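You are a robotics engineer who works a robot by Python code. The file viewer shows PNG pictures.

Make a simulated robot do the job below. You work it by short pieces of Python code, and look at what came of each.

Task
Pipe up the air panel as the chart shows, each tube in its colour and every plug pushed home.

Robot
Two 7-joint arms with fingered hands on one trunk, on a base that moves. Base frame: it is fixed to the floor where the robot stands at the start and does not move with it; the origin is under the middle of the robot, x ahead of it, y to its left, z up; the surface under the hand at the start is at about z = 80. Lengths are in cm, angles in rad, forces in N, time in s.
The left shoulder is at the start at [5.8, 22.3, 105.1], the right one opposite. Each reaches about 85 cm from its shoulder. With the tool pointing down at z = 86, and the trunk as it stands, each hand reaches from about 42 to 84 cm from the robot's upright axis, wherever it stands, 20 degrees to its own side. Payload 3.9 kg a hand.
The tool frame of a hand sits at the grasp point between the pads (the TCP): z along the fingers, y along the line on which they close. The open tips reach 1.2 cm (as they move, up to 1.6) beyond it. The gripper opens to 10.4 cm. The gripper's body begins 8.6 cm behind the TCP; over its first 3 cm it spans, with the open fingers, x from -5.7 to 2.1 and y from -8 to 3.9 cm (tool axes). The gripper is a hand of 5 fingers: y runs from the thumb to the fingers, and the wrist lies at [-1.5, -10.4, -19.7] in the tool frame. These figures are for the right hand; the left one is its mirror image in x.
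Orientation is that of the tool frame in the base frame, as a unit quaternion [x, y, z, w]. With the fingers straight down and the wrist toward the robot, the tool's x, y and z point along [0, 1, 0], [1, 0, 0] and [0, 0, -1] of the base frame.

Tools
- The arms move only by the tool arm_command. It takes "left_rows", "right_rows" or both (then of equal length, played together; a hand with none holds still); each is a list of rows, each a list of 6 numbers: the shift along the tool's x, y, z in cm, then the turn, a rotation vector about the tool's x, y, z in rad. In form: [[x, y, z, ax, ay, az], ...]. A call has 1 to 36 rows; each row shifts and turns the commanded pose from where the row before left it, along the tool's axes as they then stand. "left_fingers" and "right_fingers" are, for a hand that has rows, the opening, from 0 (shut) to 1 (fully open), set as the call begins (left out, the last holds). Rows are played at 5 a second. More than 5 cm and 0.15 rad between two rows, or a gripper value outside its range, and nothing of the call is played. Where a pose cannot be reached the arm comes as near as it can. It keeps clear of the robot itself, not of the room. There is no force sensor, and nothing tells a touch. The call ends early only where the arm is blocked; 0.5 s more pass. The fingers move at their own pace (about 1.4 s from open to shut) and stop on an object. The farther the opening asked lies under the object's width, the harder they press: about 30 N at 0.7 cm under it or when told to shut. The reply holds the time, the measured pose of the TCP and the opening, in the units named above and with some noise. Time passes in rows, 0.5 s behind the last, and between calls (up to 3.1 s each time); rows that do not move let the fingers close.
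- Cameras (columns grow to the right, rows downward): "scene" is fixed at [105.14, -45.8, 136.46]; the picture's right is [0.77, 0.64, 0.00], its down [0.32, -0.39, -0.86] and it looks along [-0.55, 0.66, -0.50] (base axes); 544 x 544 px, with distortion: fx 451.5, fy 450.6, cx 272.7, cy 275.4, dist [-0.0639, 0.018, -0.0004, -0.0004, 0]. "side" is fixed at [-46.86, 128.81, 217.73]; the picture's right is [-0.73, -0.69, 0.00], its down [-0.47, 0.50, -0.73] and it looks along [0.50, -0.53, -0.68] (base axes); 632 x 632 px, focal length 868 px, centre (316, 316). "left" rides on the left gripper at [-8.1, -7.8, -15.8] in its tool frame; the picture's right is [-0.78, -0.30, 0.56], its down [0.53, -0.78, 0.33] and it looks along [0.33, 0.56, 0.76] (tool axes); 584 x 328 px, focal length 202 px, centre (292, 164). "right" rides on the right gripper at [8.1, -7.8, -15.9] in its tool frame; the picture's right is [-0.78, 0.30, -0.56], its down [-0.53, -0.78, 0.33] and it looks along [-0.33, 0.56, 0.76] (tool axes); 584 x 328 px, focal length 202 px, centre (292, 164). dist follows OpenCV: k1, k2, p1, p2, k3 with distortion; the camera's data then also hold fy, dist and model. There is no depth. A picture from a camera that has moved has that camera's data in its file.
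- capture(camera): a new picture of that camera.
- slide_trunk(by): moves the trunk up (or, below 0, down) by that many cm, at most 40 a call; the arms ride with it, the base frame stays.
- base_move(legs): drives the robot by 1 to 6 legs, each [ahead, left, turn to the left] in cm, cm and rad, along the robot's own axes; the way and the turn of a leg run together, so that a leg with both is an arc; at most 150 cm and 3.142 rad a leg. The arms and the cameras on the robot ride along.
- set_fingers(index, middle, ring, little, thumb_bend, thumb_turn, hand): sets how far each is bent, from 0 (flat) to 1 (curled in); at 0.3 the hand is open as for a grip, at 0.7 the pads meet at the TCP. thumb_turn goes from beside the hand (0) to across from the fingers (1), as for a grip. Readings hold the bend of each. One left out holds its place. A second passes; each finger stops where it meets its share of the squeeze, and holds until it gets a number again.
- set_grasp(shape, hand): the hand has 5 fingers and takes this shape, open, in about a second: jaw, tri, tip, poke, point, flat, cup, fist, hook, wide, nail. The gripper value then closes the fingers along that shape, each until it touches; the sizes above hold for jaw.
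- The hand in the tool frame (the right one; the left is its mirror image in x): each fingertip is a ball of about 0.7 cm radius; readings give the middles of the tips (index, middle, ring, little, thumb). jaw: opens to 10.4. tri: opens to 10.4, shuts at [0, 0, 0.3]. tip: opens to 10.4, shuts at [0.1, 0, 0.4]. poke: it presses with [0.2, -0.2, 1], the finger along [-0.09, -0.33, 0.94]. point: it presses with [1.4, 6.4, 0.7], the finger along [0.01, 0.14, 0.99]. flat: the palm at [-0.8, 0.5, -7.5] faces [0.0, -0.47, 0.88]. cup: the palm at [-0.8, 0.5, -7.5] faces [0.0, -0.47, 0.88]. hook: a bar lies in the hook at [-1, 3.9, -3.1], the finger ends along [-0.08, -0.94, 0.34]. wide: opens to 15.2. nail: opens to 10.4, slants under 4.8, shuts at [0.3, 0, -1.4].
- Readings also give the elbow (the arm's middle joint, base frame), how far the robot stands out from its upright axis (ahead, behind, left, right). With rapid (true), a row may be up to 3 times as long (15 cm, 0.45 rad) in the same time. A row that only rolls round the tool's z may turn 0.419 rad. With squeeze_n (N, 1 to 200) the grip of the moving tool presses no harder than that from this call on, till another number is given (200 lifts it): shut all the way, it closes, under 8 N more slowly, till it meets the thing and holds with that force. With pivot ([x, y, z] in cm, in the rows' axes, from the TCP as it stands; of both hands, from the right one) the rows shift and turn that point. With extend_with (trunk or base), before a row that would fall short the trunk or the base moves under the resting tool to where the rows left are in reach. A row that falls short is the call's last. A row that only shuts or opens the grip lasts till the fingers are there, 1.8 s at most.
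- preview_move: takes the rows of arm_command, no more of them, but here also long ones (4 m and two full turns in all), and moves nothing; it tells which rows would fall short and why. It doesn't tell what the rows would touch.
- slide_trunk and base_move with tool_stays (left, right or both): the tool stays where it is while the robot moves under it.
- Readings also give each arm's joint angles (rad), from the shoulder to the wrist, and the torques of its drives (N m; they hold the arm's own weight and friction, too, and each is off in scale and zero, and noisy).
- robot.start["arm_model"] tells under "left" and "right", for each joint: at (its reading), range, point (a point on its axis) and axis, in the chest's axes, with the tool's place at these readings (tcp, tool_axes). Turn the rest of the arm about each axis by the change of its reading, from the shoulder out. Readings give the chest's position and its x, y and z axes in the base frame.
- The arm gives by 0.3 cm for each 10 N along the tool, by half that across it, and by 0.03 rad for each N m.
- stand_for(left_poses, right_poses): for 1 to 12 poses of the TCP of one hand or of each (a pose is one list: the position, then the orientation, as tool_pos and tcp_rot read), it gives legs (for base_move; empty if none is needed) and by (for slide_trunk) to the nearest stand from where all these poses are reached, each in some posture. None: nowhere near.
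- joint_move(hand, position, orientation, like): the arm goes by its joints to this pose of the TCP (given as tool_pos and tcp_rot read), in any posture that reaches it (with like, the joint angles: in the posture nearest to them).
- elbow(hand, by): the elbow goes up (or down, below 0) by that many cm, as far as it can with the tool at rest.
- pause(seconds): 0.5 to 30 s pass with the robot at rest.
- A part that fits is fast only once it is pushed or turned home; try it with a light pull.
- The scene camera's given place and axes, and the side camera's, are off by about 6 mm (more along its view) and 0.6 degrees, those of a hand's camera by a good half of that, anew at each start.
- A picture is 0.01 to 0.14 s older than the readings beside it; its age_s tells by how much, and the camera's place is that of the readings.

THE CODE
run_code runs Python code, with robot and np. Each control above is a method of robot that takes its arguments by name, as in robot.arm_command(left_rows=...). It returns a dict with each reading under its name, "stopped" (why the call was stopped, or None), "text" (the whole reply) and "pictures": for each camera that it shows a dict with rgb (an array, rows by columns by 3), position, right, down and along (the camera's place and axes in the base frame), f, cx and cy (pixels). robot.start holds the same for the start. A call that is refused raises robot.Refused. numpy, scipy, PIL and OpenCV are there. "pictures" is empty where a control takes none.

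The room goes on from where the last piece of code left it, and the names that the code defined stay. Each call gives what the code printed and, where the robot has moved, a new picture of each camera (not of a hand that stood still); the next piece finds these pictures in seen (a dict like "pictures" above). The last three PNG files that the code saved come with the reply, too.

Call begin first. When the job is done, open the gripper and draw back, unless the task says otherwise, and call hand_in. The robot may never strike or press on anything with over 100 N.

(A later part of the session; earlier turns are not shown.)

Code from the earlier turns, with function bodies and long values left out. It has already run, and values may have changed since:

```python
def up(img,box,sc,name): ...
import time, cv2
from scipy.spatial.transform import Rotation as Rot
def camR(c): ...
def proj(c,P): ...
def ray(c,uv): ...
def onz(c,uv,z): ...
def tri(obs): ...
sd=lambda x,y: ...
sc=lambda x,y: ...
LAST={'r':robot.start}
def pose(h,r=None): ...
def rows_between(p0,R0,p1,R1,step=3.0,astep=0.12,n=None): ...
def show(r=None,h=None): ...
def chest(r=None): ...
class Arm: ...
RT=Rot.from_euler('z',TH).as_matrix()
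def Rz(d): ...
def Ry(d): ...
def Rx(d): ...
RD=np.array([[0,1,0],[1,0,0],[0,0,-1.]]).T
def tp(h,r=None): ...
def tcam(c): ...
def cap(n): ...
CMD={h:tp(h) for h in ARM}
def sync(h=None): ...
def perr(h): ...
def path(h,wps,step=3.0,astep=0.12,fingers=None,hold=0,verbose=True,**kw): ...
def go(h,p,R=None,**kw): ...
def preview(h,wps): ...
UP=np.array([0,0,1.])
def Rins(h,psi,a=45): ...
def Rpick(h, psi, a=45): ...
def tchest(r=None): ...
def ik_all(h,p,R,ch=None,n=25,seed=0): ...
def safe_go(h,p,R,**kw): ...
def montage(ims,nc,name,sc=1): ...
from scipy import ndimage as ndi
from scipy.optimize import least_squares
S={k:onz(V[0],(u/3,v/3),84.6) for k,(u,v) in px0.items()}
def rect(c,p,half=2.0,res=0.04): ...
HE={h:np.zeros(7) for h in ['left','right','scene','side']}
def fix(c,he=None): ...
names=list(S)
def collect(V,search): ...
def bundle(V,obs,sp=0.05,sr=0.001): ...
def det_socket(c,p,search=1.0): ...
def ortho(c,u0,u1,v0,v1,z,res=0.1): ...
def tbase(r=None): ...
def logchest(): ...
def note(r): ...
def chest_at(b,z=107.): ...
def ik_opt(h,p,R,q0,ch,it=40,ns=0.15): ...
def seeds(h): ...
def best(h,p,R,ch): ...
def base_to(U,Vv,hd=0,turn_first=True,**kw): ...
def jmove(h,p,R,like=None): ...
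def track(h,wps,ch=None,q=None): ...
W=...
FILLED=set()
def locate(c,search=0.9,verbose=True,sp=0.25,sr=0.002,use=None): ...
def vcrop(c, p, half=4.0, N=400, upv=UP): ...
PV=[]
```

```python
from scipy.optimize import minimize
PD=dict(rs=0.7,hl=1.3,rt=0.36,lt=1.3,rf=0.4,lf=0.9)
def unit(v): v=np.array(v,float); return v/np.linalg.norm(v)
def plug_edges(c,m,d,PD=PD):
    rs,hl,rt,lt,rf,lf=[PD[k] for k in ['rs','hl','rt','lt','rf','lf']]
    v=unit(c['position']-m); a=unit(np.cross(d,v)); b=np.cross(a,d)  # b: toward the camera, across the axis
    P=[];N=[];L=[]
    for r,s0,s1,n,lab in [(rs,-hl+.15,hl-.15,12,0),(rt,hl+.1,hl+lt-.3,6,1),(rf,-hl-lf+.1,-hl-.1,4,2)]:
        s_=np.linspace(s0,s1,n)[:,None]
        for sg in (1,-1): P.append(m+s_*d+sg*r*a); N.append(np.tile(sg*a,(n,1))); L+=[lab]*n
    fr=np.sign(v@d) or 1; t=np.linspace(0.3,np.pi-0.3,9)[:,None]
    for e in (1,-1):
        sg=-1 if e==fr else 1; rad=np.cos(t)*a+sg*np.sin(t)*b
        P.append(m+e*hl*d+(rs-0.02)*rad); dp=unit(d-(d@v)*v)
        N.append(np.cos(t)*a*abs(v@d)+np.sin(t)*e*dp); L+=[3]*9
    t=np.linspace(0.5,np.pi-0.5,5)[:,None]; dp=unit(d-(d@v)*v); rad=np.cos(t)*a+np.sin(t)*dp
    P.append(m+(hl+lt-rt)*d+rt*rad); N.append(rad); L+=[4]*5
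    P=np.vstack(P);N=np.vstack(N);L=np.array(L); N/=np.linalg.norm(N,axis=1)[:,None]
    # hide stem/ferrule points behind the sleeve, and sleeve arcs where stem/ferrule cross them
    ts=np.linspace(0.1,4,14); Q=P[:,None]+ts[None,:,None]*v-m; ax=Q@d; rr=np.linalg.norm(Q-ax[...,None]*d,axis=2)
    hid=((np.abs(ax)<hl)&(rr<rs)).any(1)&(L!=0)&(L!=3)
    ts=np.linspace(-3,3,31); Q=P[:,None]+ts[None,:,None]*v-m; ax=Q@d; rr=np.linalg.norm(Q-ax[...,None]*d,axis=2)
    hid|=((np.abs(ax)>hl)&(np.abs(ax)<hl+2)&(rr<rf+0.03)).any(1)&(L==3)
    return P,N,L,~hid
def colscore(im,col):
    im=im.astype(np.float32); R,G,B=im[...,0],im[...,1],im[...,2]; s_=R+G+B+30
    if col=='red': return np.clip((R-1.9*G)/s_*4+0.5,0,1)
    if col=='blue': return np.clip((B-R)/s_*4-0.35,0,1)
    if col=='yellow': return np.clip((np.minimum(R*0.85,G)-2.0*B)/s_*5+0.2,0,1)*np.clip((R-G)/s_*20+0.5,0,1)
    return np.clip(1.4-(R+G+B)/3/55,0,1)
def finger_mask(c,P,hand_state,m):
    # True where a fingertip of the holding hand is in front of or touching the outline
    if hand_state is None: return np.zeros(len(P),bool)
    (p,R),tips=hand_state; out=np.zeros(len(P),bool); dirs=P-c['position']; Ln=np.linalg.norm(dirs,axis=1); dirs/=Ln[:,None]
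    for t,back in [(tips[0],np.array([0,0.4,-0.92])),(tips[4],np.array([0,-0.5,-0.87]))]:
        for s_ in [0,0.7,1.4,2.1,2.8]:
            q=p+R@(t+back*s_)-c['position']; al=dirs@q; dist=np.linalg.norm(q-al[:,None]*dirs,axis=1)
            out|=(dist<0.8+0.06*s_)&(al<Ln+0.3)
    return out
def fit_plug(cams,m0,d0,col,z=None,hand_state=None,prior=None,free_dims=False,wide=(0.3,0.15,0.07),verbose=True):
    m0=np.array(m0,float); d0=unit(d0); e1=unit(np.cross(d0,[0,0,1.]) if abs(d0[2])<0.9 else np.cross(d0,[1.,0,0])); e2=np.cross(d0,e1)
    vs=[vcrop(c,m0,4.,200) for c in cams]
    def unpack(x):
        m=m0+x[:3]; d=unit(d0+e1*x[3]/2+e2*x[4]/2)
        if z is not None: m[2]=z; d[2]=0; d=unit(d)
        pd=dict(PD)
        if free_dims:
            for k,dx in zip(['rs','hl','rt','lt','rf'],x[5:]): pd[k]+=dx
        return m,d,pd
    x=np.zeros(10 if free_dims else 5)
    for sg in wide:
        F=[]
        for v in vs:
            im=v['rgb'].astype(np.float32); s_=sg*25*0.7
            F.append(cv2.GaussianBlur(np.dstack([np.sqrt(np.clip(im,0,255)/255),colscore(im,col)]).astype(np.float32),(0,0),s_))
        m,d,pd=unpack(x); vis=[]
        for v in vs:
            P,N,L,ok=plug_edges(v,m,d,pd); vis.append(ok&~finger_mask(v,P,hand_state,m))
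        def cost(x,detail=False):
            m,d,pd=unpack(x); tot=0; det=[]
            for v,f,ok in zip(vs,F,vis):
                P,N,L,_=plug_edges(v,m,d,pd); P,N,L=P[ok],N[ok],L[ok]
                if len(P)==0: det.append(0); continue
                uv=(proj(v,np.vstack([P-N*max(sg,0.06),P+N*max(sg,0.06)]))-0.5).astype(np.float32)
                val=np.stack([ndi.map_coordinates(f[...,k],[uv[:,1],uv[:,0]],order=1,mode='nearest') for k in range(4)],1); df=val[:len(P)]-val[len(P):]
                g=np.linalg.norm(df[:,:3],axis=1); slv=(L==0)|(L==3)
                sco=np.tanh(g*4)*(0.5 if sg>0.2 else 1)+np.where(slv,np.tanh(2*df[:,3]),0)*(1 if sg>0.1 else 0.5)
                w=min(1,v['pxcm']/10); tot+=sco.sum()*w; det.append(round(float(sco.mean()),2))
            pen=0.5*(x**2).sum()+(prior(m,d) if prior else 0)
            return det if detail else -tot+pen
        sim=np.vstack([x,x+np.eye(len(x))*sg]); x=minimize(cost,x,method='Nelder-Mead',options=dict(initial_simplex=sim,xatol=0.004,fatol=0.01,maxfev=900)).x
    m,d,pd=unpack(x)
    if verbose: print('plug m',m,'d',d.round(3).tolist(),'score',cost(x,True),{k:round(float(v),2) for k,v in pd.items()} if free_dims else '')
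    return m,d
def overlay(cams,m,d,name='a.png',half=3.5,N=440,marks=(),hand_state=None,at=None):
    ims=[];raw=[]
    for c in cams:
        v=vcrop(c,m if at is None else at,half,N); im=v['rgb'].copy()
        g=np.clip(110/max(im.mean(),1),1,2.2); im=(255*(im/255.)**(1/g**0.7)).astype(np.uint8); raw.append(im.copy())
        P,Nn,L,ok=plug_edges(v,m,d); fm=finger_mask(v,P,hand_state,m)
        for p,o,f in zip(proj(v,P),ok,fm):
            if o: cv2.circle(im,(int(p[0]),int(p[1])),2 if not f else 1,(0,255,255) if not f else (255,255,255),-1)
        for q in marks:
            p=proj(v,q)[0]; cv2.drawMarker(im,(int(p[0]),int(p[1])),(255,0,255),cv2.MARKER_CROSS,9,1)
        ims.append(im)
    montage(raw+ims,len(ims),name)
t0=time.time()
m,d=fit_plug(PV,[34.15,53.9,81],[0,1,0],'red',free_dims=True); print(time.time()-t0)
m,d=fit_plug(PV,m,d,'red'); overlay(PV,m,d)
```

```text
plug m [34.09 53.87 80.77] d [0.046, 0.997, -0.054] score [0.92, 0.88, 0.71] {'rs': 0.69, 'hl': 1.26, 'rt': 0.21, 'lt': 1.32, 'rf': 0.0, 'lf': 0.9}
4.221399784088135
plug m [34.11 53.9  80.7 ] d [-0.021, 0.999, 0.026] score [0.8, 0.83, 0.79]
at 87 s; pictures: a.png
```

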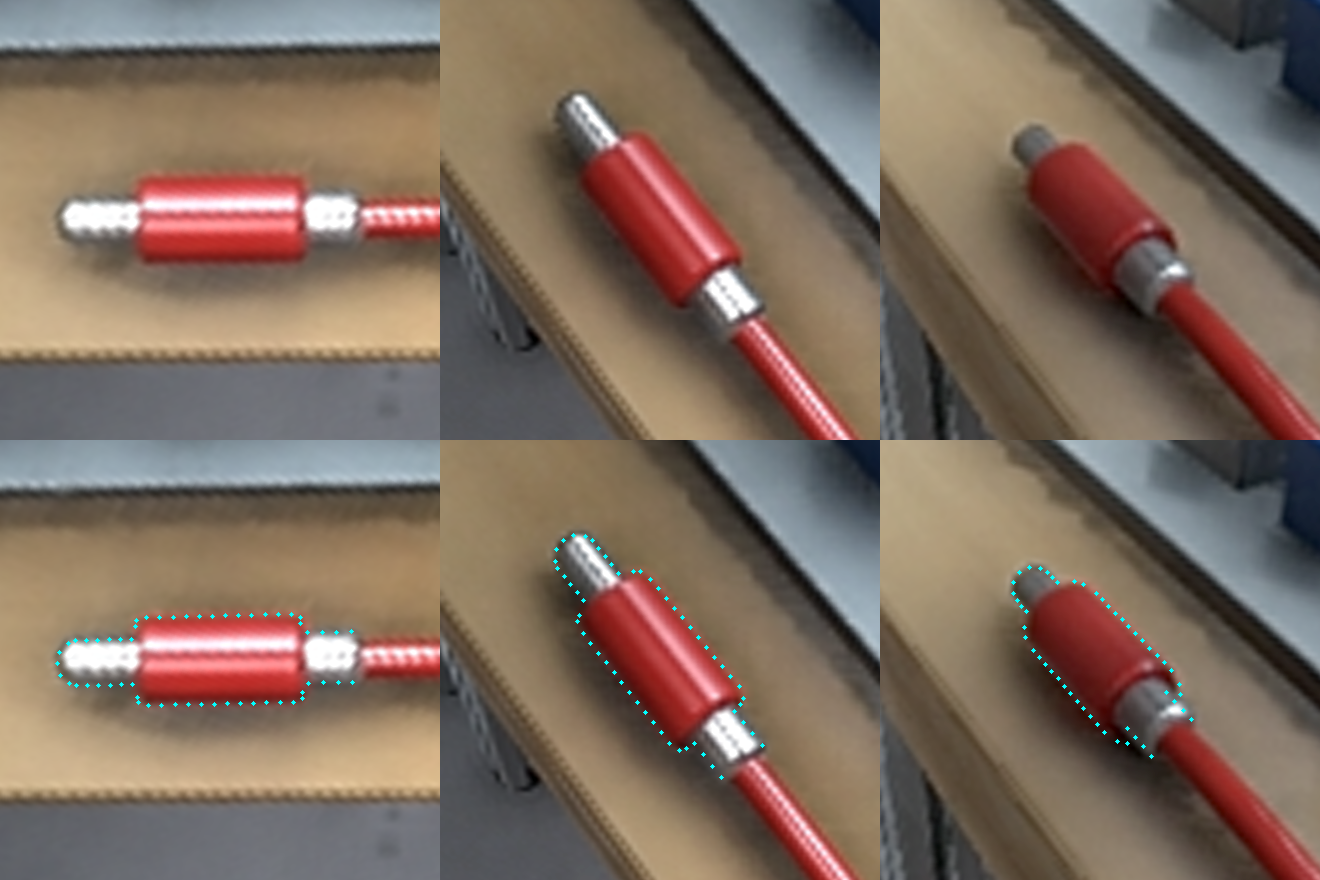

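```python
def settle(h,p,R,off=0,n=2,tol=0.04,**kw):
    # bring the *read* pose + off onto p,R by correcting the command
    p=np.array(p,float)
    for i in range(n):
        pm,Rm=tp(h); e=p-(pm+off); E=R@Rm.T
        if np.linalg.norm(e)<tol and np.linalg.norm(Rot.from_matrix(E).as_rotvec())<0.006: break
        if np.linalg.norm(e)>1.2: print('big error',e); return False
        go(h,CMD[h][0]+e,E@CMD[h][1],verbose=False,**kw)
    print(h,'settled err',tp(h)[0]+off-p); return True
def rel(h,dp,**kw): return go(h,CMD[h][0]+np.array(dp,float),CMD[h][1],**kw)
GP=np.array([0,0,0.38])
Rg=Rpick('left',90.5,45); tgt=np.array([34.11,53.9,80.8])-Rg@GP
go('left',tgt+[0,0,2.0],Rg,fingers=0.22,hold=2); settle('left',tgt+[0,0,2.0],Rg)
c=locate(cap('left')); print(c['tips'])
m,d=fit_plug([c],[34.11,53.9,80.7],[0,1,0],'red',z=80.7)
p,R=c['tool_true']; overlay([c],m,d,half=5,marks=[p+R@t for t in c['tips']])
```

```text
left at [34.3  53.73 82.99] err [ 0.19  0.09 -0.08] [-0.36  0.1   0.21] w 1.81 q [ 1.27  0.98 -1.46  2.07  0.33 -1.75  0.79]
left settled err [ 0.05 -0.07 -0.16]
left locate n 0 rms 0 true-read at tcp [-0.  0.  0.] rot [0. 0. 0.]
[[ 0.04  1.84  0.43]
 [ 0.91 -0.4  -4.77]
 [ 2.6  -0.75 -5.44]
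 [ 3.68 -0.86 -6.2 ]
 [-0.05 -2.05  0.32]]
plug m [34.07 54.86 80.7 ] d [0.264, 0.964, 0.0] score [0.64]
at 89 s; pictures: scene, left, side, a.png
```

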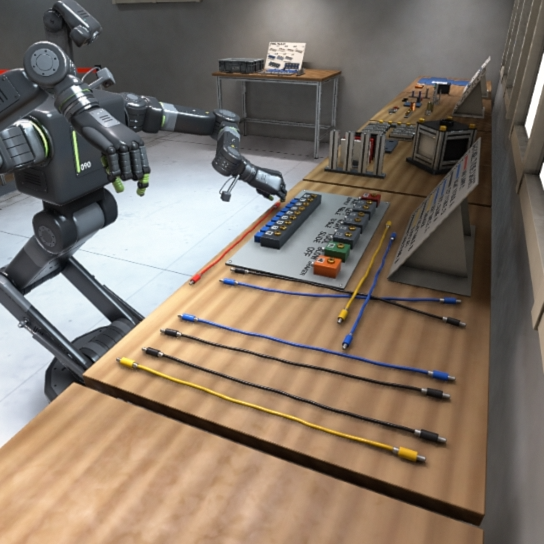

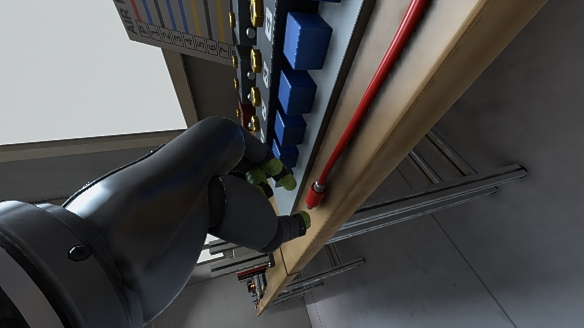

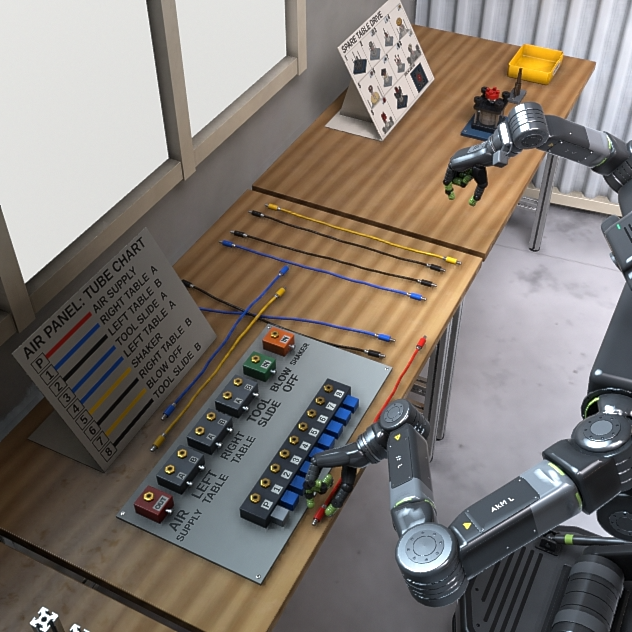

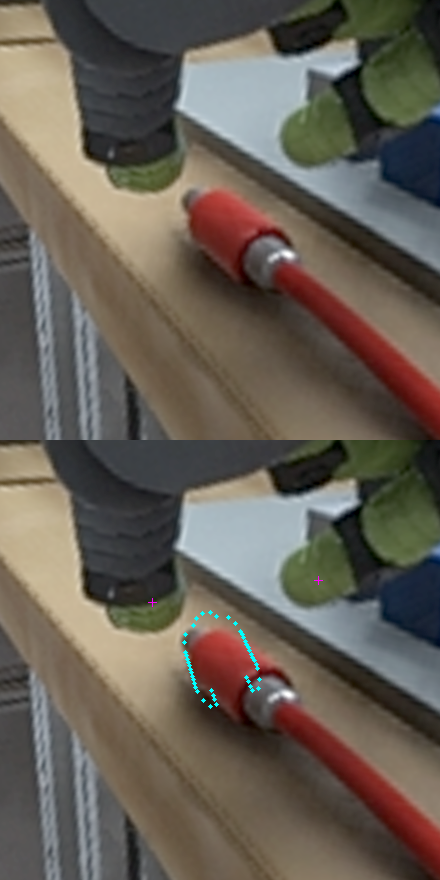

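```python
rel('left',[0,0,-1.5],step=1.0); settle('left',tgt+[0,0,0.5],Rg,n=1)
rel('left',[0,0,-0.5-(tp('left')[0][2]-tgt[2]-0.5)],step=0.5,hold=1); print(tp('left')[0]-tgt, LAST['r']['left_joint torques'])
c1=fix(cap('left'))
def grip(h,f,n=1,**kw):
    r=note(robot.arm_command(**{h+'_rows':[[0.]*6]*n,h+'_fingers':f},**kw)); print(h,'width',r[h+'_width'],'tips',r[h+'_fingertips'][0],r[h+'_fingertips'][4],'err',perr(h)[0]); return r
grip('left',0.0,3)
c2=fix(cap('left'))
rel('left',[0,0,3],step=0.8,hold=1); grip('left',0.0)
c3=fix(cap('left'))
montage([vcrop(c,c['tool'][0],4)['rgb'] for c in (c1,c2,c3)],3,'a.png')
```

```text
left at [34.15 53.53 81.47] err [ 0.15 -0.02 -0.17] [-0.36  0.22 -0.08] w 2.1 q [ 1.28  0.97 -1.5   2.07  0.32 -1.74  0.83]
left settled err [-0.14  0.04  0.05]
left at [34.01 53.49 81.24] err [ 0.05 -0.17  0.06] [0.06 0.13 0.11] w 2.1 q [ 1.27  0.97 -1.51  2.06  0.3  -1.74  0.83]
[-0.1  -0.14  0.17] [11.52, 3.49, 6.11, 1.53, -0.95, -0.17, 0.04]
left width 0.6 tips [-0.06, 0.73, 0.32] [0.1, -1.48, 0.28] err [ 0.01 -0.16  0.11]
left at [33.97 53.5  84.07] err [ 0.01 -0.16 -0.11] [-0.03  0.25  0.06] w 0.79 q [ 1.31  0.99 -1.47  2.1   0.35 -1.78  0.78]
left width 0.75 tips [-0.63, 0.62, 0.4] [-0.03, -1.47, 0.28] err [ 0.03 -0.14 -0.12]
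at 94 s; pictures: scene, left, side, a.png
```

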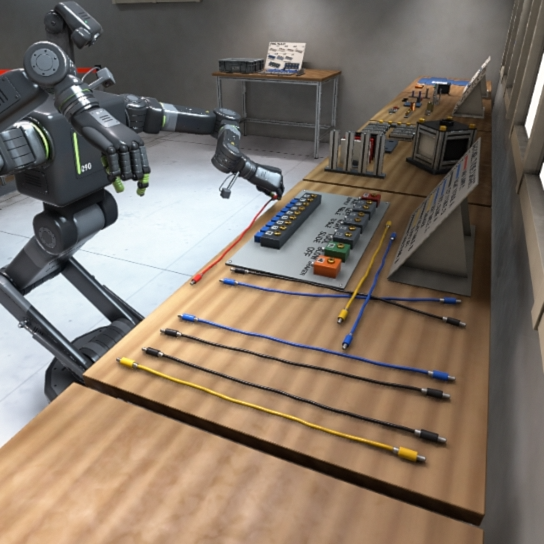

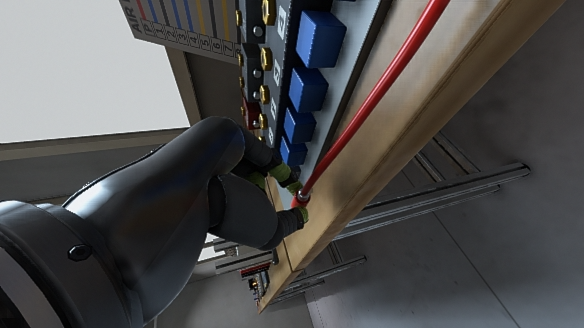

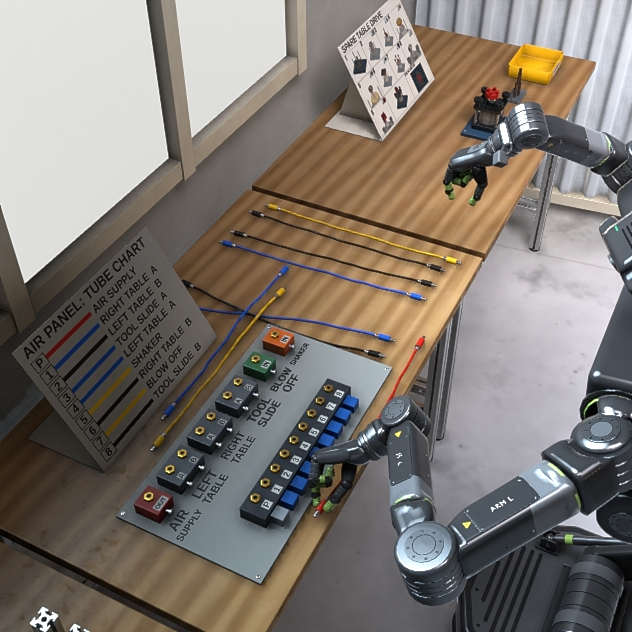

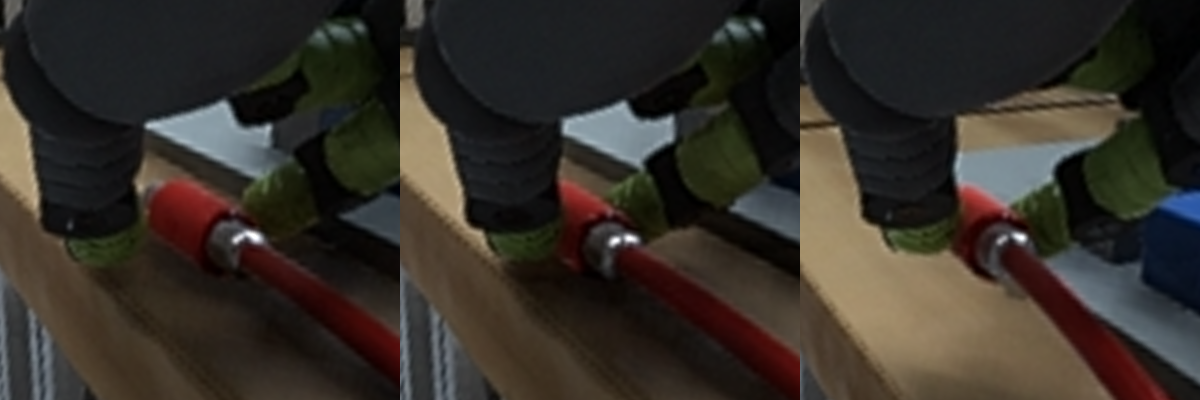

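```python
path('left',[([35.5,54,88],Rpick('left',90,60)),([37,55,90],Rins('left',-90,45))],step=1.5,astep=0.1,hold=1); grip('left',0.0)
W=[([42,15,102],RD),([44,40,90],Rins('right',90,45))]
track('right',W); print(preview('right',W)['text'])
```

```text
left at [37.13 55.08 89.91] err [ 0.13  0.08 -0.09] [-0.14  0.02 -0.01] w 0.74 q [ 1.06  1.41 -1.04  1.58  2.23 -0.75  0.06]
left width 0.74 tips [-0.08, 0.85, 0.43] [0.02, -1.33, 0.2] err [ 0.11 -0.12 -0.06]
   [ 42.  15. 102.] margin 0.67 min 0.58 [ 2.1   0.36 -1.73  1.59 -1.8   1.34 -1.87] elbow [ 18.8  -13.99 121.32]
   [44. 40. 90.] margin 0.42 min 0.42 [ 1.64  0.02 -1.71  1.29 -2.31  0.65 -1.18] elbow [ 22.7   -2.94 107.41]
every row is in reach
right fingertips at the last pose, as now bent (base frame): [[32.9, 51.8, 89.7], [31.6, 47.0, 92.7], [31.8, 45.3, 92.1], [32.1, 44.1, 91.7], [28.5, 50.5, 89.8]]
at 99 s; pictures: scene, left, side
```

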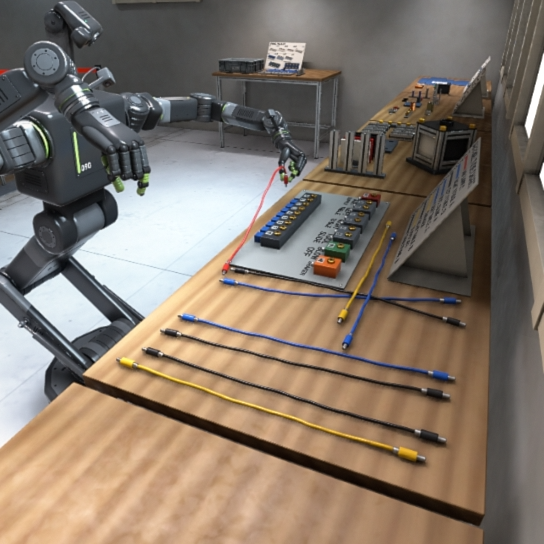

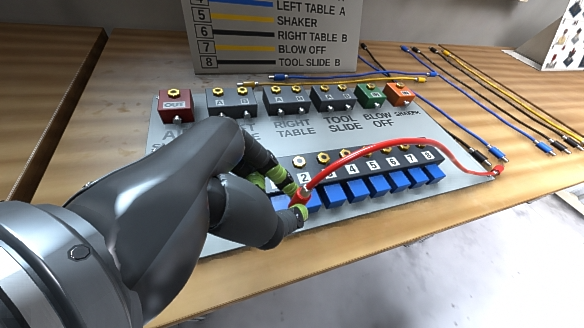

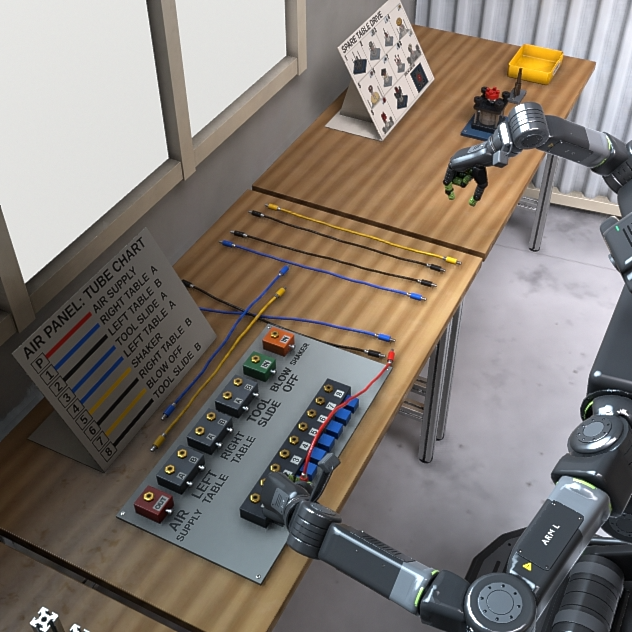

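```python
path('right',[([44,15,102],RD),([48,30,97],Rins('right',90,35)),([48,40,91],Rins('right',90,45))],hold=1)
cl=locate(cap('left')); cr=locate(cap('right'))
p,R=cl['tool_true']; hs=(cl['tool_true'],cl['tips']); mid=p+R@(cl['tips'][0]+cl['tips'][4])/2
print(mid,cr['position'])
fs=fix(cap('scene'))
overlay([cl,cr,fs],mid,np.array([0,0,-1.]),half=4.5,hand_state=hs,marks=[p+R@t for t in cl['tips']])
```

```text
right at [48.1  39.93 90.92] err [ 0.1  -0.07 -0.08] [-0.43  0.06 -0.03] w 3.04 q [ 1.47 -0.03 -1.39  1.1  -2.28  0.74 -1.6 ]
left locate n 10 rms 0.06 true-read at tcp [0.01 0.05 0.07] rot [-0.1  -0.03 -0.06]
right locate n 14 rms 0.03 true-read at tcp [ 0.03 -0.06  0.13] rot [-0.05 -0.07  0.04]
[36.93 54.71 89.77] [ 40.18  34.65 108.36]
at 109 s; pictures: scene, right, side, a.png
```

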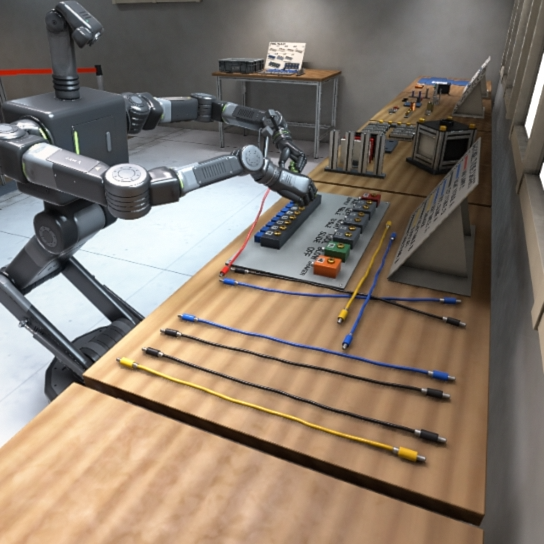

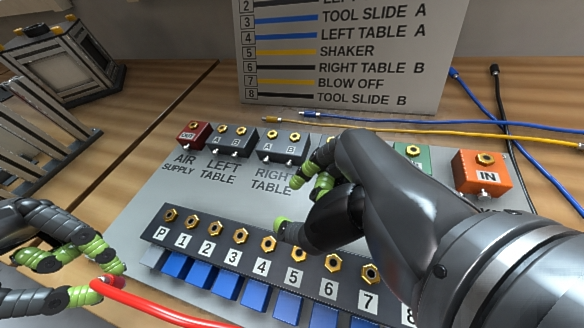

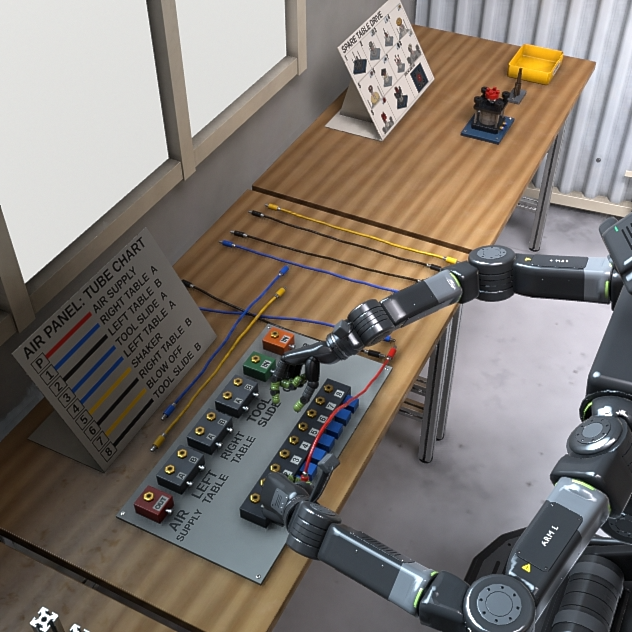

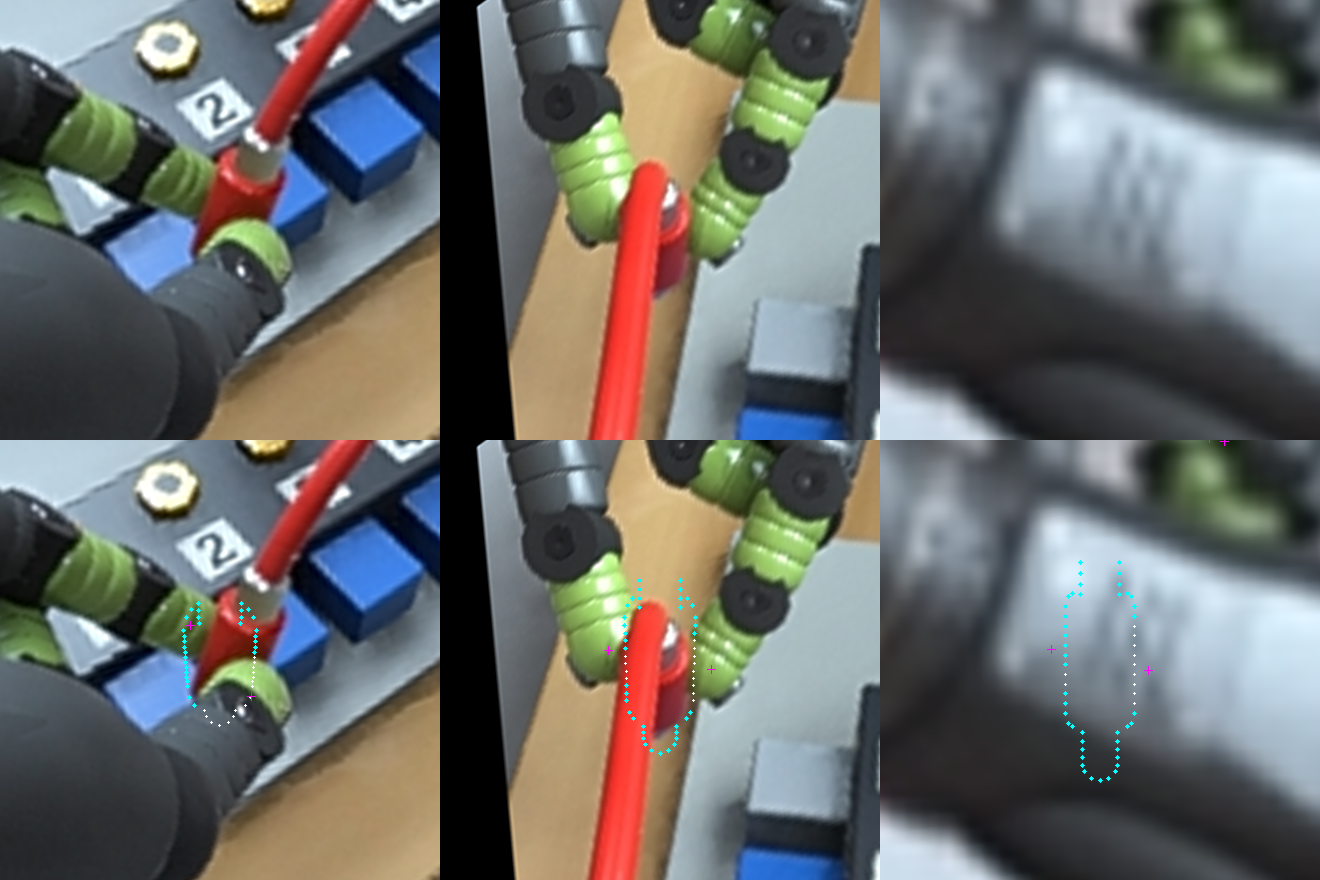

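```python
HS=np.array([[0,1.4,.35,.8],[0,-1.5,.3,.9],[.2,2.1,-1.2,.8],[.4,3.3,-3.2,1.],[.6,2.9,-5.5,1.1],[.8,2.5,-8,1.5],[0,-2.6,-2.0,1.1],[0,-3.2,-4.5,1.4],[0,-4,-7.5,2.3],
 [-1.1,3,-2.4,1.],[-2.9,3,-2.7,1.],[-4.6,2.8,-4,1.],[-1,.8,-3.3,.9],[-2.7,.8,-3.8,.9],[-4,.7,-4.8,.9],[-2.5,0,-5.8,1.6],[-4,2,-7.5,1.8],[-1.5,0,-9,3.8],[-1.5,-3.5,-11.5,3.8],[-1.5,-6.5,-14.5,4],[-1.5,-10.4,-19.7,5.5],[8.6,-8.5,-17,2.8],[4,-8.5,-17,2]])
def spheres(h,p,R,el=None):
    P=HS[:,:3]*([-1,1,1] if h=='left' else [1,1,1]); P=p+P@R.T; r=HS[:,3]
    if el is not None:
        w=P[20]; P=np.vstack([P,[w+(el-w)*t for t in (.2,.4,.6,.8,1)]]); r=np.r_[r,[4.5,4.5,4.5,5,6.5]]
    return P,r
BOX=[(31.5,100,-120,200,70,80),(37,67.7,13,71,80,80.5),(41,47.2,25,61,80,84.7),(37.8,41,26,60,80,83.2),(59,65,16,69.5,80,84.7),(99,120,-200,200,0,300),(40,70,92,120,80,100)]
def world_clear(P,r,skip_plug=None,each=False):
    D=[]
    for b in BOX:
        lo=np.array(b[0::2]);hi=np.array(b[1::2]); D.append(np.linalg.norm(np.maximum(np.maximum(lo-P,P-hi),0),axis=1)-r)
    a=np.radians(30); e=np.array([np.sin(a),0,np.cos(a)]); Q=P-[76,0,80]; s_=np.clip(Q@e,0,36)
    D.append(np.linalg.norm(Q-s_[:,None]*e-np.outer(np.clip(P[:,1],21,64.5),[0,1,0]),axis=1)-r)
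    for k in FILLED:
        if k==skip_plug: continue
        for z0,z1,rr in [(84.6,87.3,.7),(87.3,88.3,.4)]:
            dz=np.maximum(np.maximum(z0-P[:,2],P[:,2]-z1),0); dr=np.maximum(np.hypot(*(P[:,:2]-S[k][:2]).T)-rr,0); D.append(np.hypot(dz,dr)-r)
    D=np.array(D); return D.min(0) if each else D.min()
CAMT={}
for h,c in (('left',cl),('right',cr)):
    p,R=c['tool_true']; CAMT[h]=(R.T@(c['position']-p),R.T@camR(c))
def camat(h,p,R):
    M=R@CAMT[h][1]; return dict(position=p+R@CAMT[h][0],right=M[:,0],down=M[:,1],along=M[:,2],f=201.8,cx=292.,cy=164.,name=h)
def elbow_of(h): return RT.T@np.array(LAST['r'][h+'_elbow'],float)
TUBES=[]
def find_view(h,T,hp,hR,az,el=35,ch=None,n=6,zmin=2.5,azw=20,hel=None,seed=0,show_=3):
    o='left' if h=='right' else 'right'; Po,ro=spheres(o,hp,hR,hel); T=np.array(T,float); ch=ch or tchest(); sg=1 if h=='right' else -1
    Tp=np.vstack(TUBES) if TUBES else None
    def mk(x): return T+x[:3]*10,Rot.from_rotvec(x[3:6]).as_matrix()@Rins(h,90*sg,30)
    def cost(x,det=False):
        p,R=mk(x); c=camat(h,p,R); v=c['position']-T; L=np.linalg.norm(v); q=(T-c['position'])@(R@CAMT[h][1])
        dep=max(q[2],1); u=292+sg*201.8*q[0]/dep; w=164+201.8*q[1]/dep; k=201.8/dep*3
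        e=np.degrees(np.arcsin(v[2]/L)); a=(np.degrees(np.arctan2(v[1],v[0]))-az+180)%360-180
        P,r=spheres(h,p,R); cw=world_clear(P,r); co=(np.linalg.norm(P[:,None]-Po[None],axis=2)-r[:,None]-ro[None]).min()
        ct=(np.linalg.norm(P[:,None]-Tp[None],axis=2)-r[:,None]).min() if Tp is not None else 9
        pen=max(0,k+5-u)+max(0,u-265+k)+max(0,k+5-w)+max(0,w-323+k)
        wr=P[20]; sh=ch[0]+ch[1]@np.array([3.85,-22.3*sg,0]); hd=R@np.array([0,.6,.8]); dsw=np.linalg.norm(wr-sh); lat=sg*((ch[1].T@(wr-sh))[1])
        J=L/8+dep/15+((e-el)/15)**2+(a/azw)**2+(pen/10)**2+(max(0,zmin-cw)*2)**2+(max(0,3.5-co)*1.5)**2+max(0,2-ct)**2+(max(0,dsw-57)/2)**2+(max(0,lat-25)/4)**2+1.0*(1-hd@unit(wr-sh))**2
        return dict(L=L,el=e,az=a+az,u=u,v=w,cw=cw,co=co,ct=ct,J=J) if det else J
    rng=np.random.default_rng(seed); out=[]
    for i in range(n):
        x0=np.r_[np.cos(np.radians(az))*1.5,np.sin(np.radians(az))*1.5,1,0,0,0]+rng.normal(0,0.5,6)
        x=minimize(cost,x0,method='BFGS',options=dict(maxiter=50,eps=1e-4)).x; p,R=mk(x)
        q,m,e=ik_opt(h,p,R,LAST['r'][h+'_joint angles'],ch); dd=cost(x,True); out.append((dd['J']+10*max(0,0.2-m),p,R,q,m,e,dd))
    out.sort(key=lambda t:t[0])
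    for t in out[:show_]: print(t[1],'margin',round(float(t[4]),2),t[3],'elbow',t[5],{k:round(float(v),1) for k,v in t[6].items()})
    return out[0][1],out[0][2]
m,d=fit_plug([cl,cr],mid+[0,-0.2,0],[0,0.3,-1],'red',hand_state=hs); overlay([cl,cr],m,d,hand_state=hs)
t0=time.time(); pv,Rv=find_view('right',S['P']+[0,0,1],S['P']+[0,0,3.5],Rins('left',-90,30),az=-115); print(time.time()-t0)
pv2,Rv2=find_view('right',S['P']+[0,0,1],S['P']+[0,0,3.5],Rins('left',-90,30),az=-60)
```

```text
plug m [36.81 54.34 89.89] d [-0.147, 0.436, -0.888] score [0.96, 0.84] 
[51.19 32.92 87.49] margin 0.4 [ 1.67  0.04 -1.81  1.18 -2.46  0.65 -1.77] elbow [ 22.91  -3.29 108.16] {'L': 30.2, 'el': 29.5, 'az': -109.6, 'u': 38.7, 'v': 56.9, 'cw': 2.5, 'co': 21.2, 'ct': 9.0, 'J': 5.3}
[51.15 32.78 87.92] margin 0.38 [ 1.68  0.04 -1.81  1.2  -2.48  0.66 -1.76] elbow [ 22.92  -3.43 108.5 ] {'L': 30.3, 'el': 29.5, 'az': -110.3, 'u': 38.7, 'v': 54.4, 'cw': 2.7, 'co': 21.2, 'ct': 9.0, 'J': 5.3}
[50.83 32.77 87.93] margin 0.33 [ 1.68  0.05 -1.82  1.23 -2.54  0.68 -1.68] elbow [ 22.92  -3.66 108.56] {'L': 30.4, 'el': 29.2, 'az': -111.1, 'u': 38.6, 'v': 59.4, 'cw': 2.5, 'co': 21.2, 'ct': 9.0, 'J': 5.3}
2.8727424144744873
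[51.84 32.52 85.21] margin 0.39 [ 1.6  -0.01 -1.69  0.94 -1.93  0.79 -1.36] elbow [ 22.71  -1.75 106.12] {'L': 34.1, 'el': 33.4, 'az': -83.9, 'u': 35.8, 'v': 293.1, 'cw': 2.4, 'co': 23.5, 'ct': 9.0, 'J': 7.3}
[50.3  30.57 87.24] margin 0.41 [ 1.66  0.01 -1.65  0.98 -1.83  0.99 -1.34] elbow [ 22.87  -2.29 108.14] {'L': 36.0, 'el': 36.2, 'az': -82.4, 'u': 34.8, 'v': 293.7, 'cw': 2.5, 'co': 25.0, 'ct': 9.0, 'J': 7.4}
[50.51 30.59 86.98] margin 0.43 [ 1.64  0.03 -1.65  0.98 -1.8   0.94 -1.32] elbow [ 22.88  -3.11 107.59] {'L': 37.0, 'el': 34.4, 'az': -81.7, 'u': 59.0, 'v': 296.0, 'cw': 2.5, 'co': 25.0, 'ct': 9.0, 'J': 7.5}
at 109 s; pictures: a.png
```

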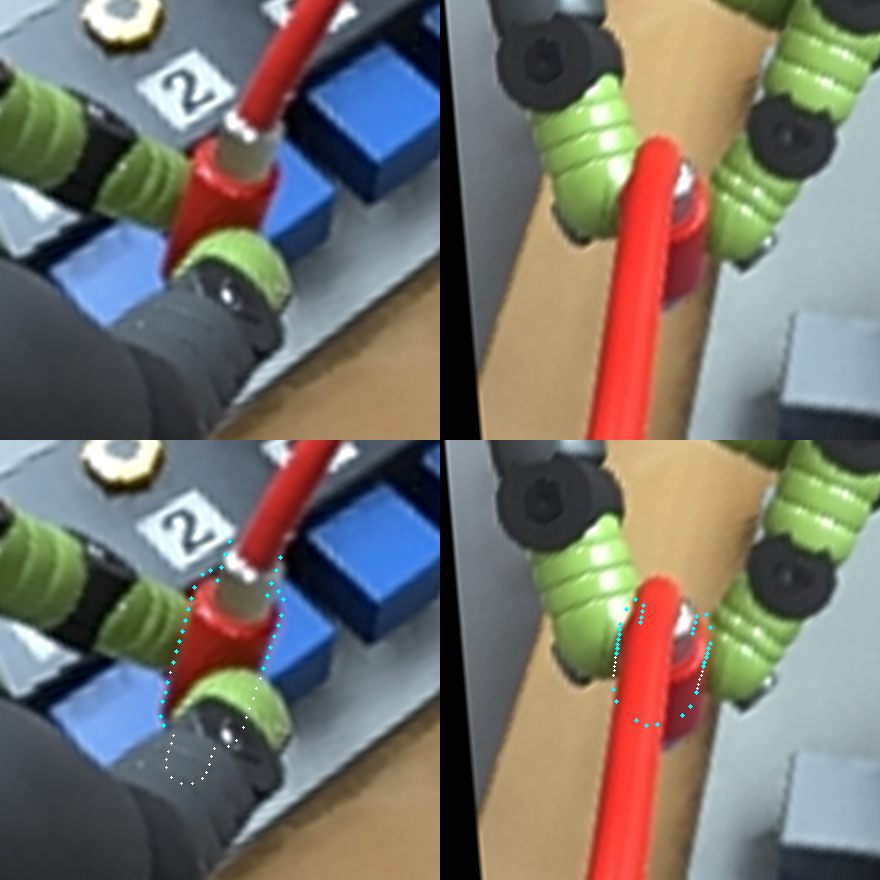

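```python
go('right',[50,25,98],Rins('right',90,35),verbose=False)
def own(c,sc=5):
    a=c['rgb'][160:240,260:340] if c['name']=='left' else c['rgb'][160:240,244:324]
    a=(255*(a/255.)**0.75).astype(np.uint8)
    return cv2.resize(a,None,fx=sc,fy=sc,interpolation=cv2.INTER_CUBIC)
seq=[c1,c2,c3,cl]
for a in [20,45,65,45]:
    go('left',[37,55,90],Rins('left',-90,a),hold=1,verbose=False); seq.append(fix(cap('left'))); print(a,LAST['r']['left_width'],seq[-1]['tips'][[0,4]].tolist())
montage([own(c,4) for c in seq],4,'a.png')
```

```text
20 0.0 [[-0.21, 0.5, 0.4], [0.03, -0.81, 0.3]]
45 0.0 [[-0.64, -1.7, -0.56], [0.63, 1.08, -0.47]]
65 0.0 [[-0.29, -0.62, 0.05], [0.65, 0.32, 0.01]]
45 0.0 [[-0.29, -0.62, 0.05], [0.65, 0.32, 0.01]]
at 118 s; pictures: scene, right, left, side, a.png
```

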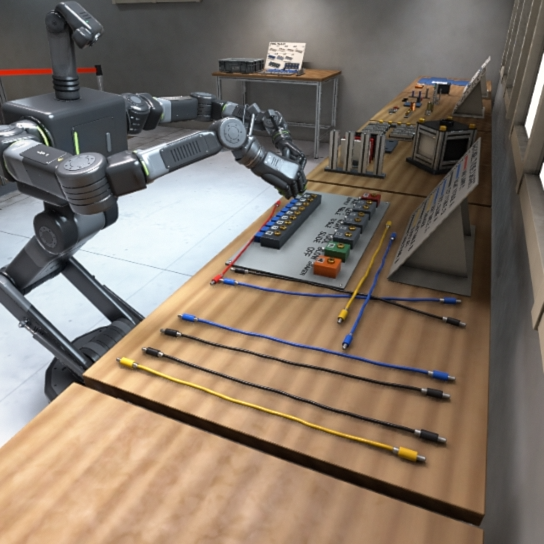

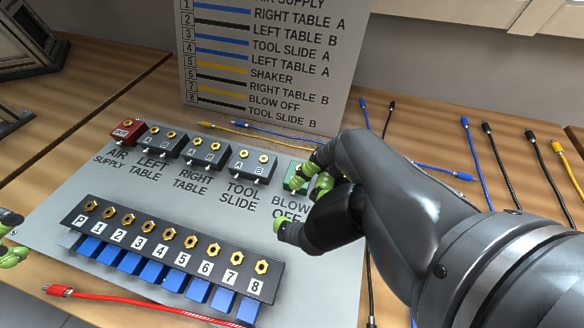

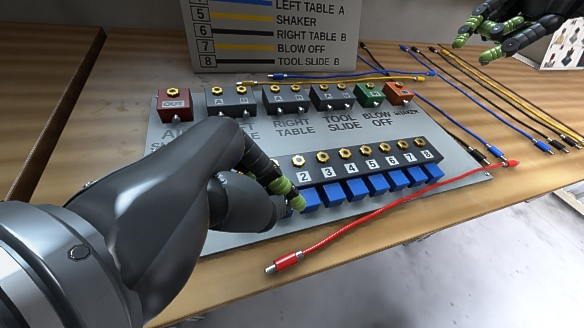

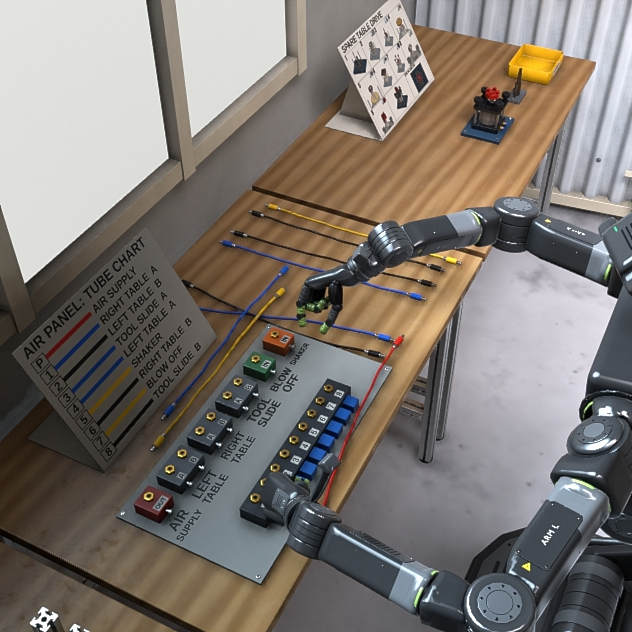

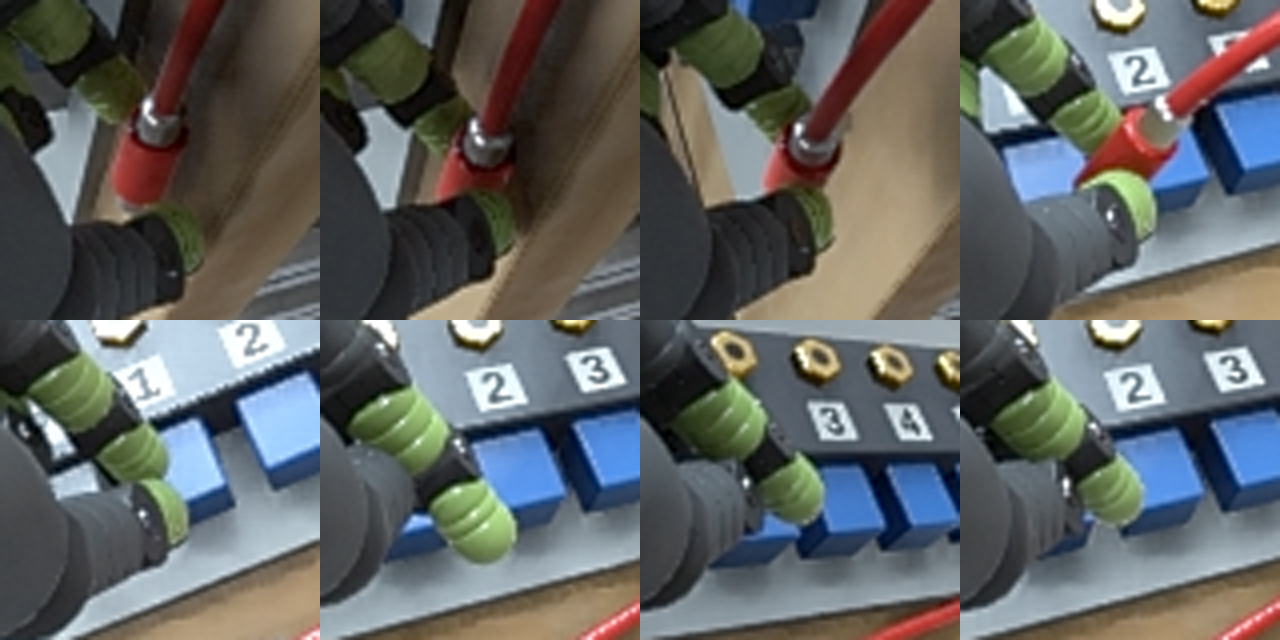

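```python
go('left',[40,58,98],RD,fingers=0.5,verbose=False)
note(robot.set_grasp(shape='tri',hand='left'))
def sf(h,**kw):
    r=note(robot.set_fingers(hand=h,**kw)); t=np.array(r[h+'_fingertips']); print(kw,'t',r['t'],'bend',r[h+'_bend'],'I',t[0],'M',t[1],'T',t[4]); return r
grip('left',0.22,6)
sf('left',middle=0.3); sf('left',middle=0.15); sf('left',middle=0.0)
for tt in [0.95,0.9,0.85,0.8,1.0]: sf('left',thumb_turn=tt)
sf('left',thumb_bend=0.3)
for b in [0.5,0.6,0.65,0.7,0.75,0.8]: sf('left',index=b,middle=b)
sf('left',index=0.3,middle=0.3)
for b in [0.5,0.6,0.65,0.7,0.75,0.8]: sf('left',thumb_bend=b)
grip('left',0.3,6)
```

```text
left width 2.27 tips [-0.88, 1.8, 0.45] [0.01, -1.92, 0.34] err [ 0.32 -0.03 -0.31]
{'middle': 0.3} t 126.9 bend [0.61, 0.31, 0.95, 0.96, 0.61, 1.0] I [-0.88  1.8   0.45] M [1.07 5.81 0.39] T [-0.02 -2.02  0.33]
{'middle': 0.15} t 127.7 bend [0.61, 0.16, 0.95, 0.96, 0.61, 1.0] I [-0.88  1.8   0.45] M [ 1.01  8.36 -0.3 ] T [-0.02 -2.02  0.33]
{'middle': 0.0} t 128.6 bend [0.61, 0.01, 0.95, 0.96, 0.49, 1.0] I [-0.88  1.8   0.45] M [ 1.06 10.51 -1.9 ] T [-0.02 -2.02  0.33]
{'thumb_turn': 0.95} t 129.5 bend [0.61, 0.0, 0.95, 0.96, 0.46, 0.97] I [-0.88  1.8   0.45] M [ 1.08 10.58 -2.04] T [-0.67 -2.13  0.4 ]
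{'thumb_turn': 0.9} t 130.4 bend [0.61, 0.0, 0.95, 0.96, 0.51, 0.94] I [-0.88  1.8   0.45] M [ 1.08 10.58 -2.04] T [-1.33 -2.02  0.35]
{'thumb_turn': 0.85} t 131.3 bend [0.61, 0.0, 0.95, 0.96, 0.47, 0.9] I [-0.88  1.8   0.45] M [ 1.08 10.58 -2.04] T [-1.88 -2.25  0.35]
{'thumb_turn': 0.8} t 132.2 bend [0.61, 0.0, 0.95, 0.96, 0.46, 0.85] I [-0.88  1.8   0.45] M [ 1.08 10.58 -2.04] T [-2.68 -2.11  0.22]
{'thumb_turn': 1.0} t 133.2 bend [0.61, 0.0, 0.95, 0.96, 0.48, 1.0] I [-0.88  1.8   0.45] M [ 1.08 10.58 -2.04] T [-0.02 -2.03  0.27]
{'thumb_bend': 0.3} t 134.3 bend [0.61, 0.0, 0.95, 0.96, 0.32, 0.97] I [-0.88  1.8   0.45] M [ 1.08 10.58 -2.04] T [-0.03 -5.98  0.11]
{'index': 0.5, 'middle': 0.5} t 135.6 bend [0.5, 0.38, 0.95, 0.96, 0.33, 0.97] I [-0.59  3.34  0.37] M [1.22 4.59 0.89] T [ 0.08 -5.89  0.19]
{'index': 0.6, 'middle': 0.6} t 136.6 bend [0.6, 0.6, 0.95, 0.96, 0.33, 0.97] I [-0.57  2.02  0.39] M [1.2  2.08 0.33] T [ 0.08 -5.89  0.19]
{'index': 0.65, 'middle': 0.65} t 137.5 bend [0.65, 0.65, 0.95, 0.96, 0.34, 0.97] I [-0.57  1.51  0.35] M [1.2  1.35 0.36] T [ 0.03 -6.04  0.24]
{'index': 0.7, 'middle': 0.7} t 138.4 bend [0.69, 0.7, 0.95, 0.96, 0.34, 0.97] I [-0.55  0.68  0.4 ] M [1.06 0.73 0.34] T [ 0.03 -6.04  0.24]
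{'index': 0.75, 'middle': 0.75} t 139.5 bend [0.75, 0.75, 0.95, 0.96, 0.34, 0.98] I [-0.53 -0.44 -0.35] M [ 0.94 -0.35 -0.44] T [ 0.03 -6.04  0.24]
{'index': 0.8, 'middle': 0.8} t 140.4 bend [0.8, 0.8, 0.95, 0.96, 0.33, 0.98] I [-0.47 -1.23 -1.22] M [ 1.04 -1.03 -1.6 ] T [-0.03 -5.87  0.13]
{'index': 0.3, 'middle': 0.3} t 141.7 bend [0.44, 0.39, 0.95, 0.96, 0.34, 0.97] I [-0.41  4.01  0.5 ] M [1.13 4.61 0.62] T [-0.03 -5.87  0.13]
{'thumb_bend': 0.5} t 142.8 bend [0.31, 0.3, 0.95, 0.96, 0.46, 1.0] I [-0.65  5.75  0.28] M [1.11 5.94 0.38] T [ 0.07 -3.42  0.37]
{'thumb_bend': 0.6} t 143.7 bend [0.31, 0.3, 0.95, 0.96, 0.47, 1.0] I [-0.65  5.75  0.28] M [1.11 5.94 0.38] T [-0.01 -2.11  0.25]
{'thumb_bend': 0.65} t 144.6 bend [0.31, 0.3, 0.95, 0.96, 0.66, 1.0] I [-0.65  5.75  0.28] M [1.11 5.94 0.38] T [-0.01 -1.51  0.29]
{'thumb_bend': 0.7} t 145.5 bend [0.31, 0.3, 0.95, 0.96, 0.74, 1.0] I [-0.65  5.75  0.28] M [1.11 5.94 0.38] T [ 0.05 -0.84  0.23]
{'thumb_bend': 0.75} t 146.4 bend [0.31, 0.3, 0.95, 0.96, 0.77, 1.0] I [-0.65  5.75  0.28] M [1.11 5.94 0.38] T [-0.12  0.18 -0.09]
{'thumb_bend': 0.8} t 147.3 bend [0.31, 0.3, 0.95, 0.96, 0.81, 1.0] I [-0.65  5.75  0.28] M [1.11 5.94 0.38] T [-0.34  1.1  -0.5 ]
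left width 3.15 tips [-0.73, 2.24, 0.42] [-0.05, -2.39, 0.34] err [ 0.32 -0.03 -0.31]
at 150 s; pictures: scene, left, side
```

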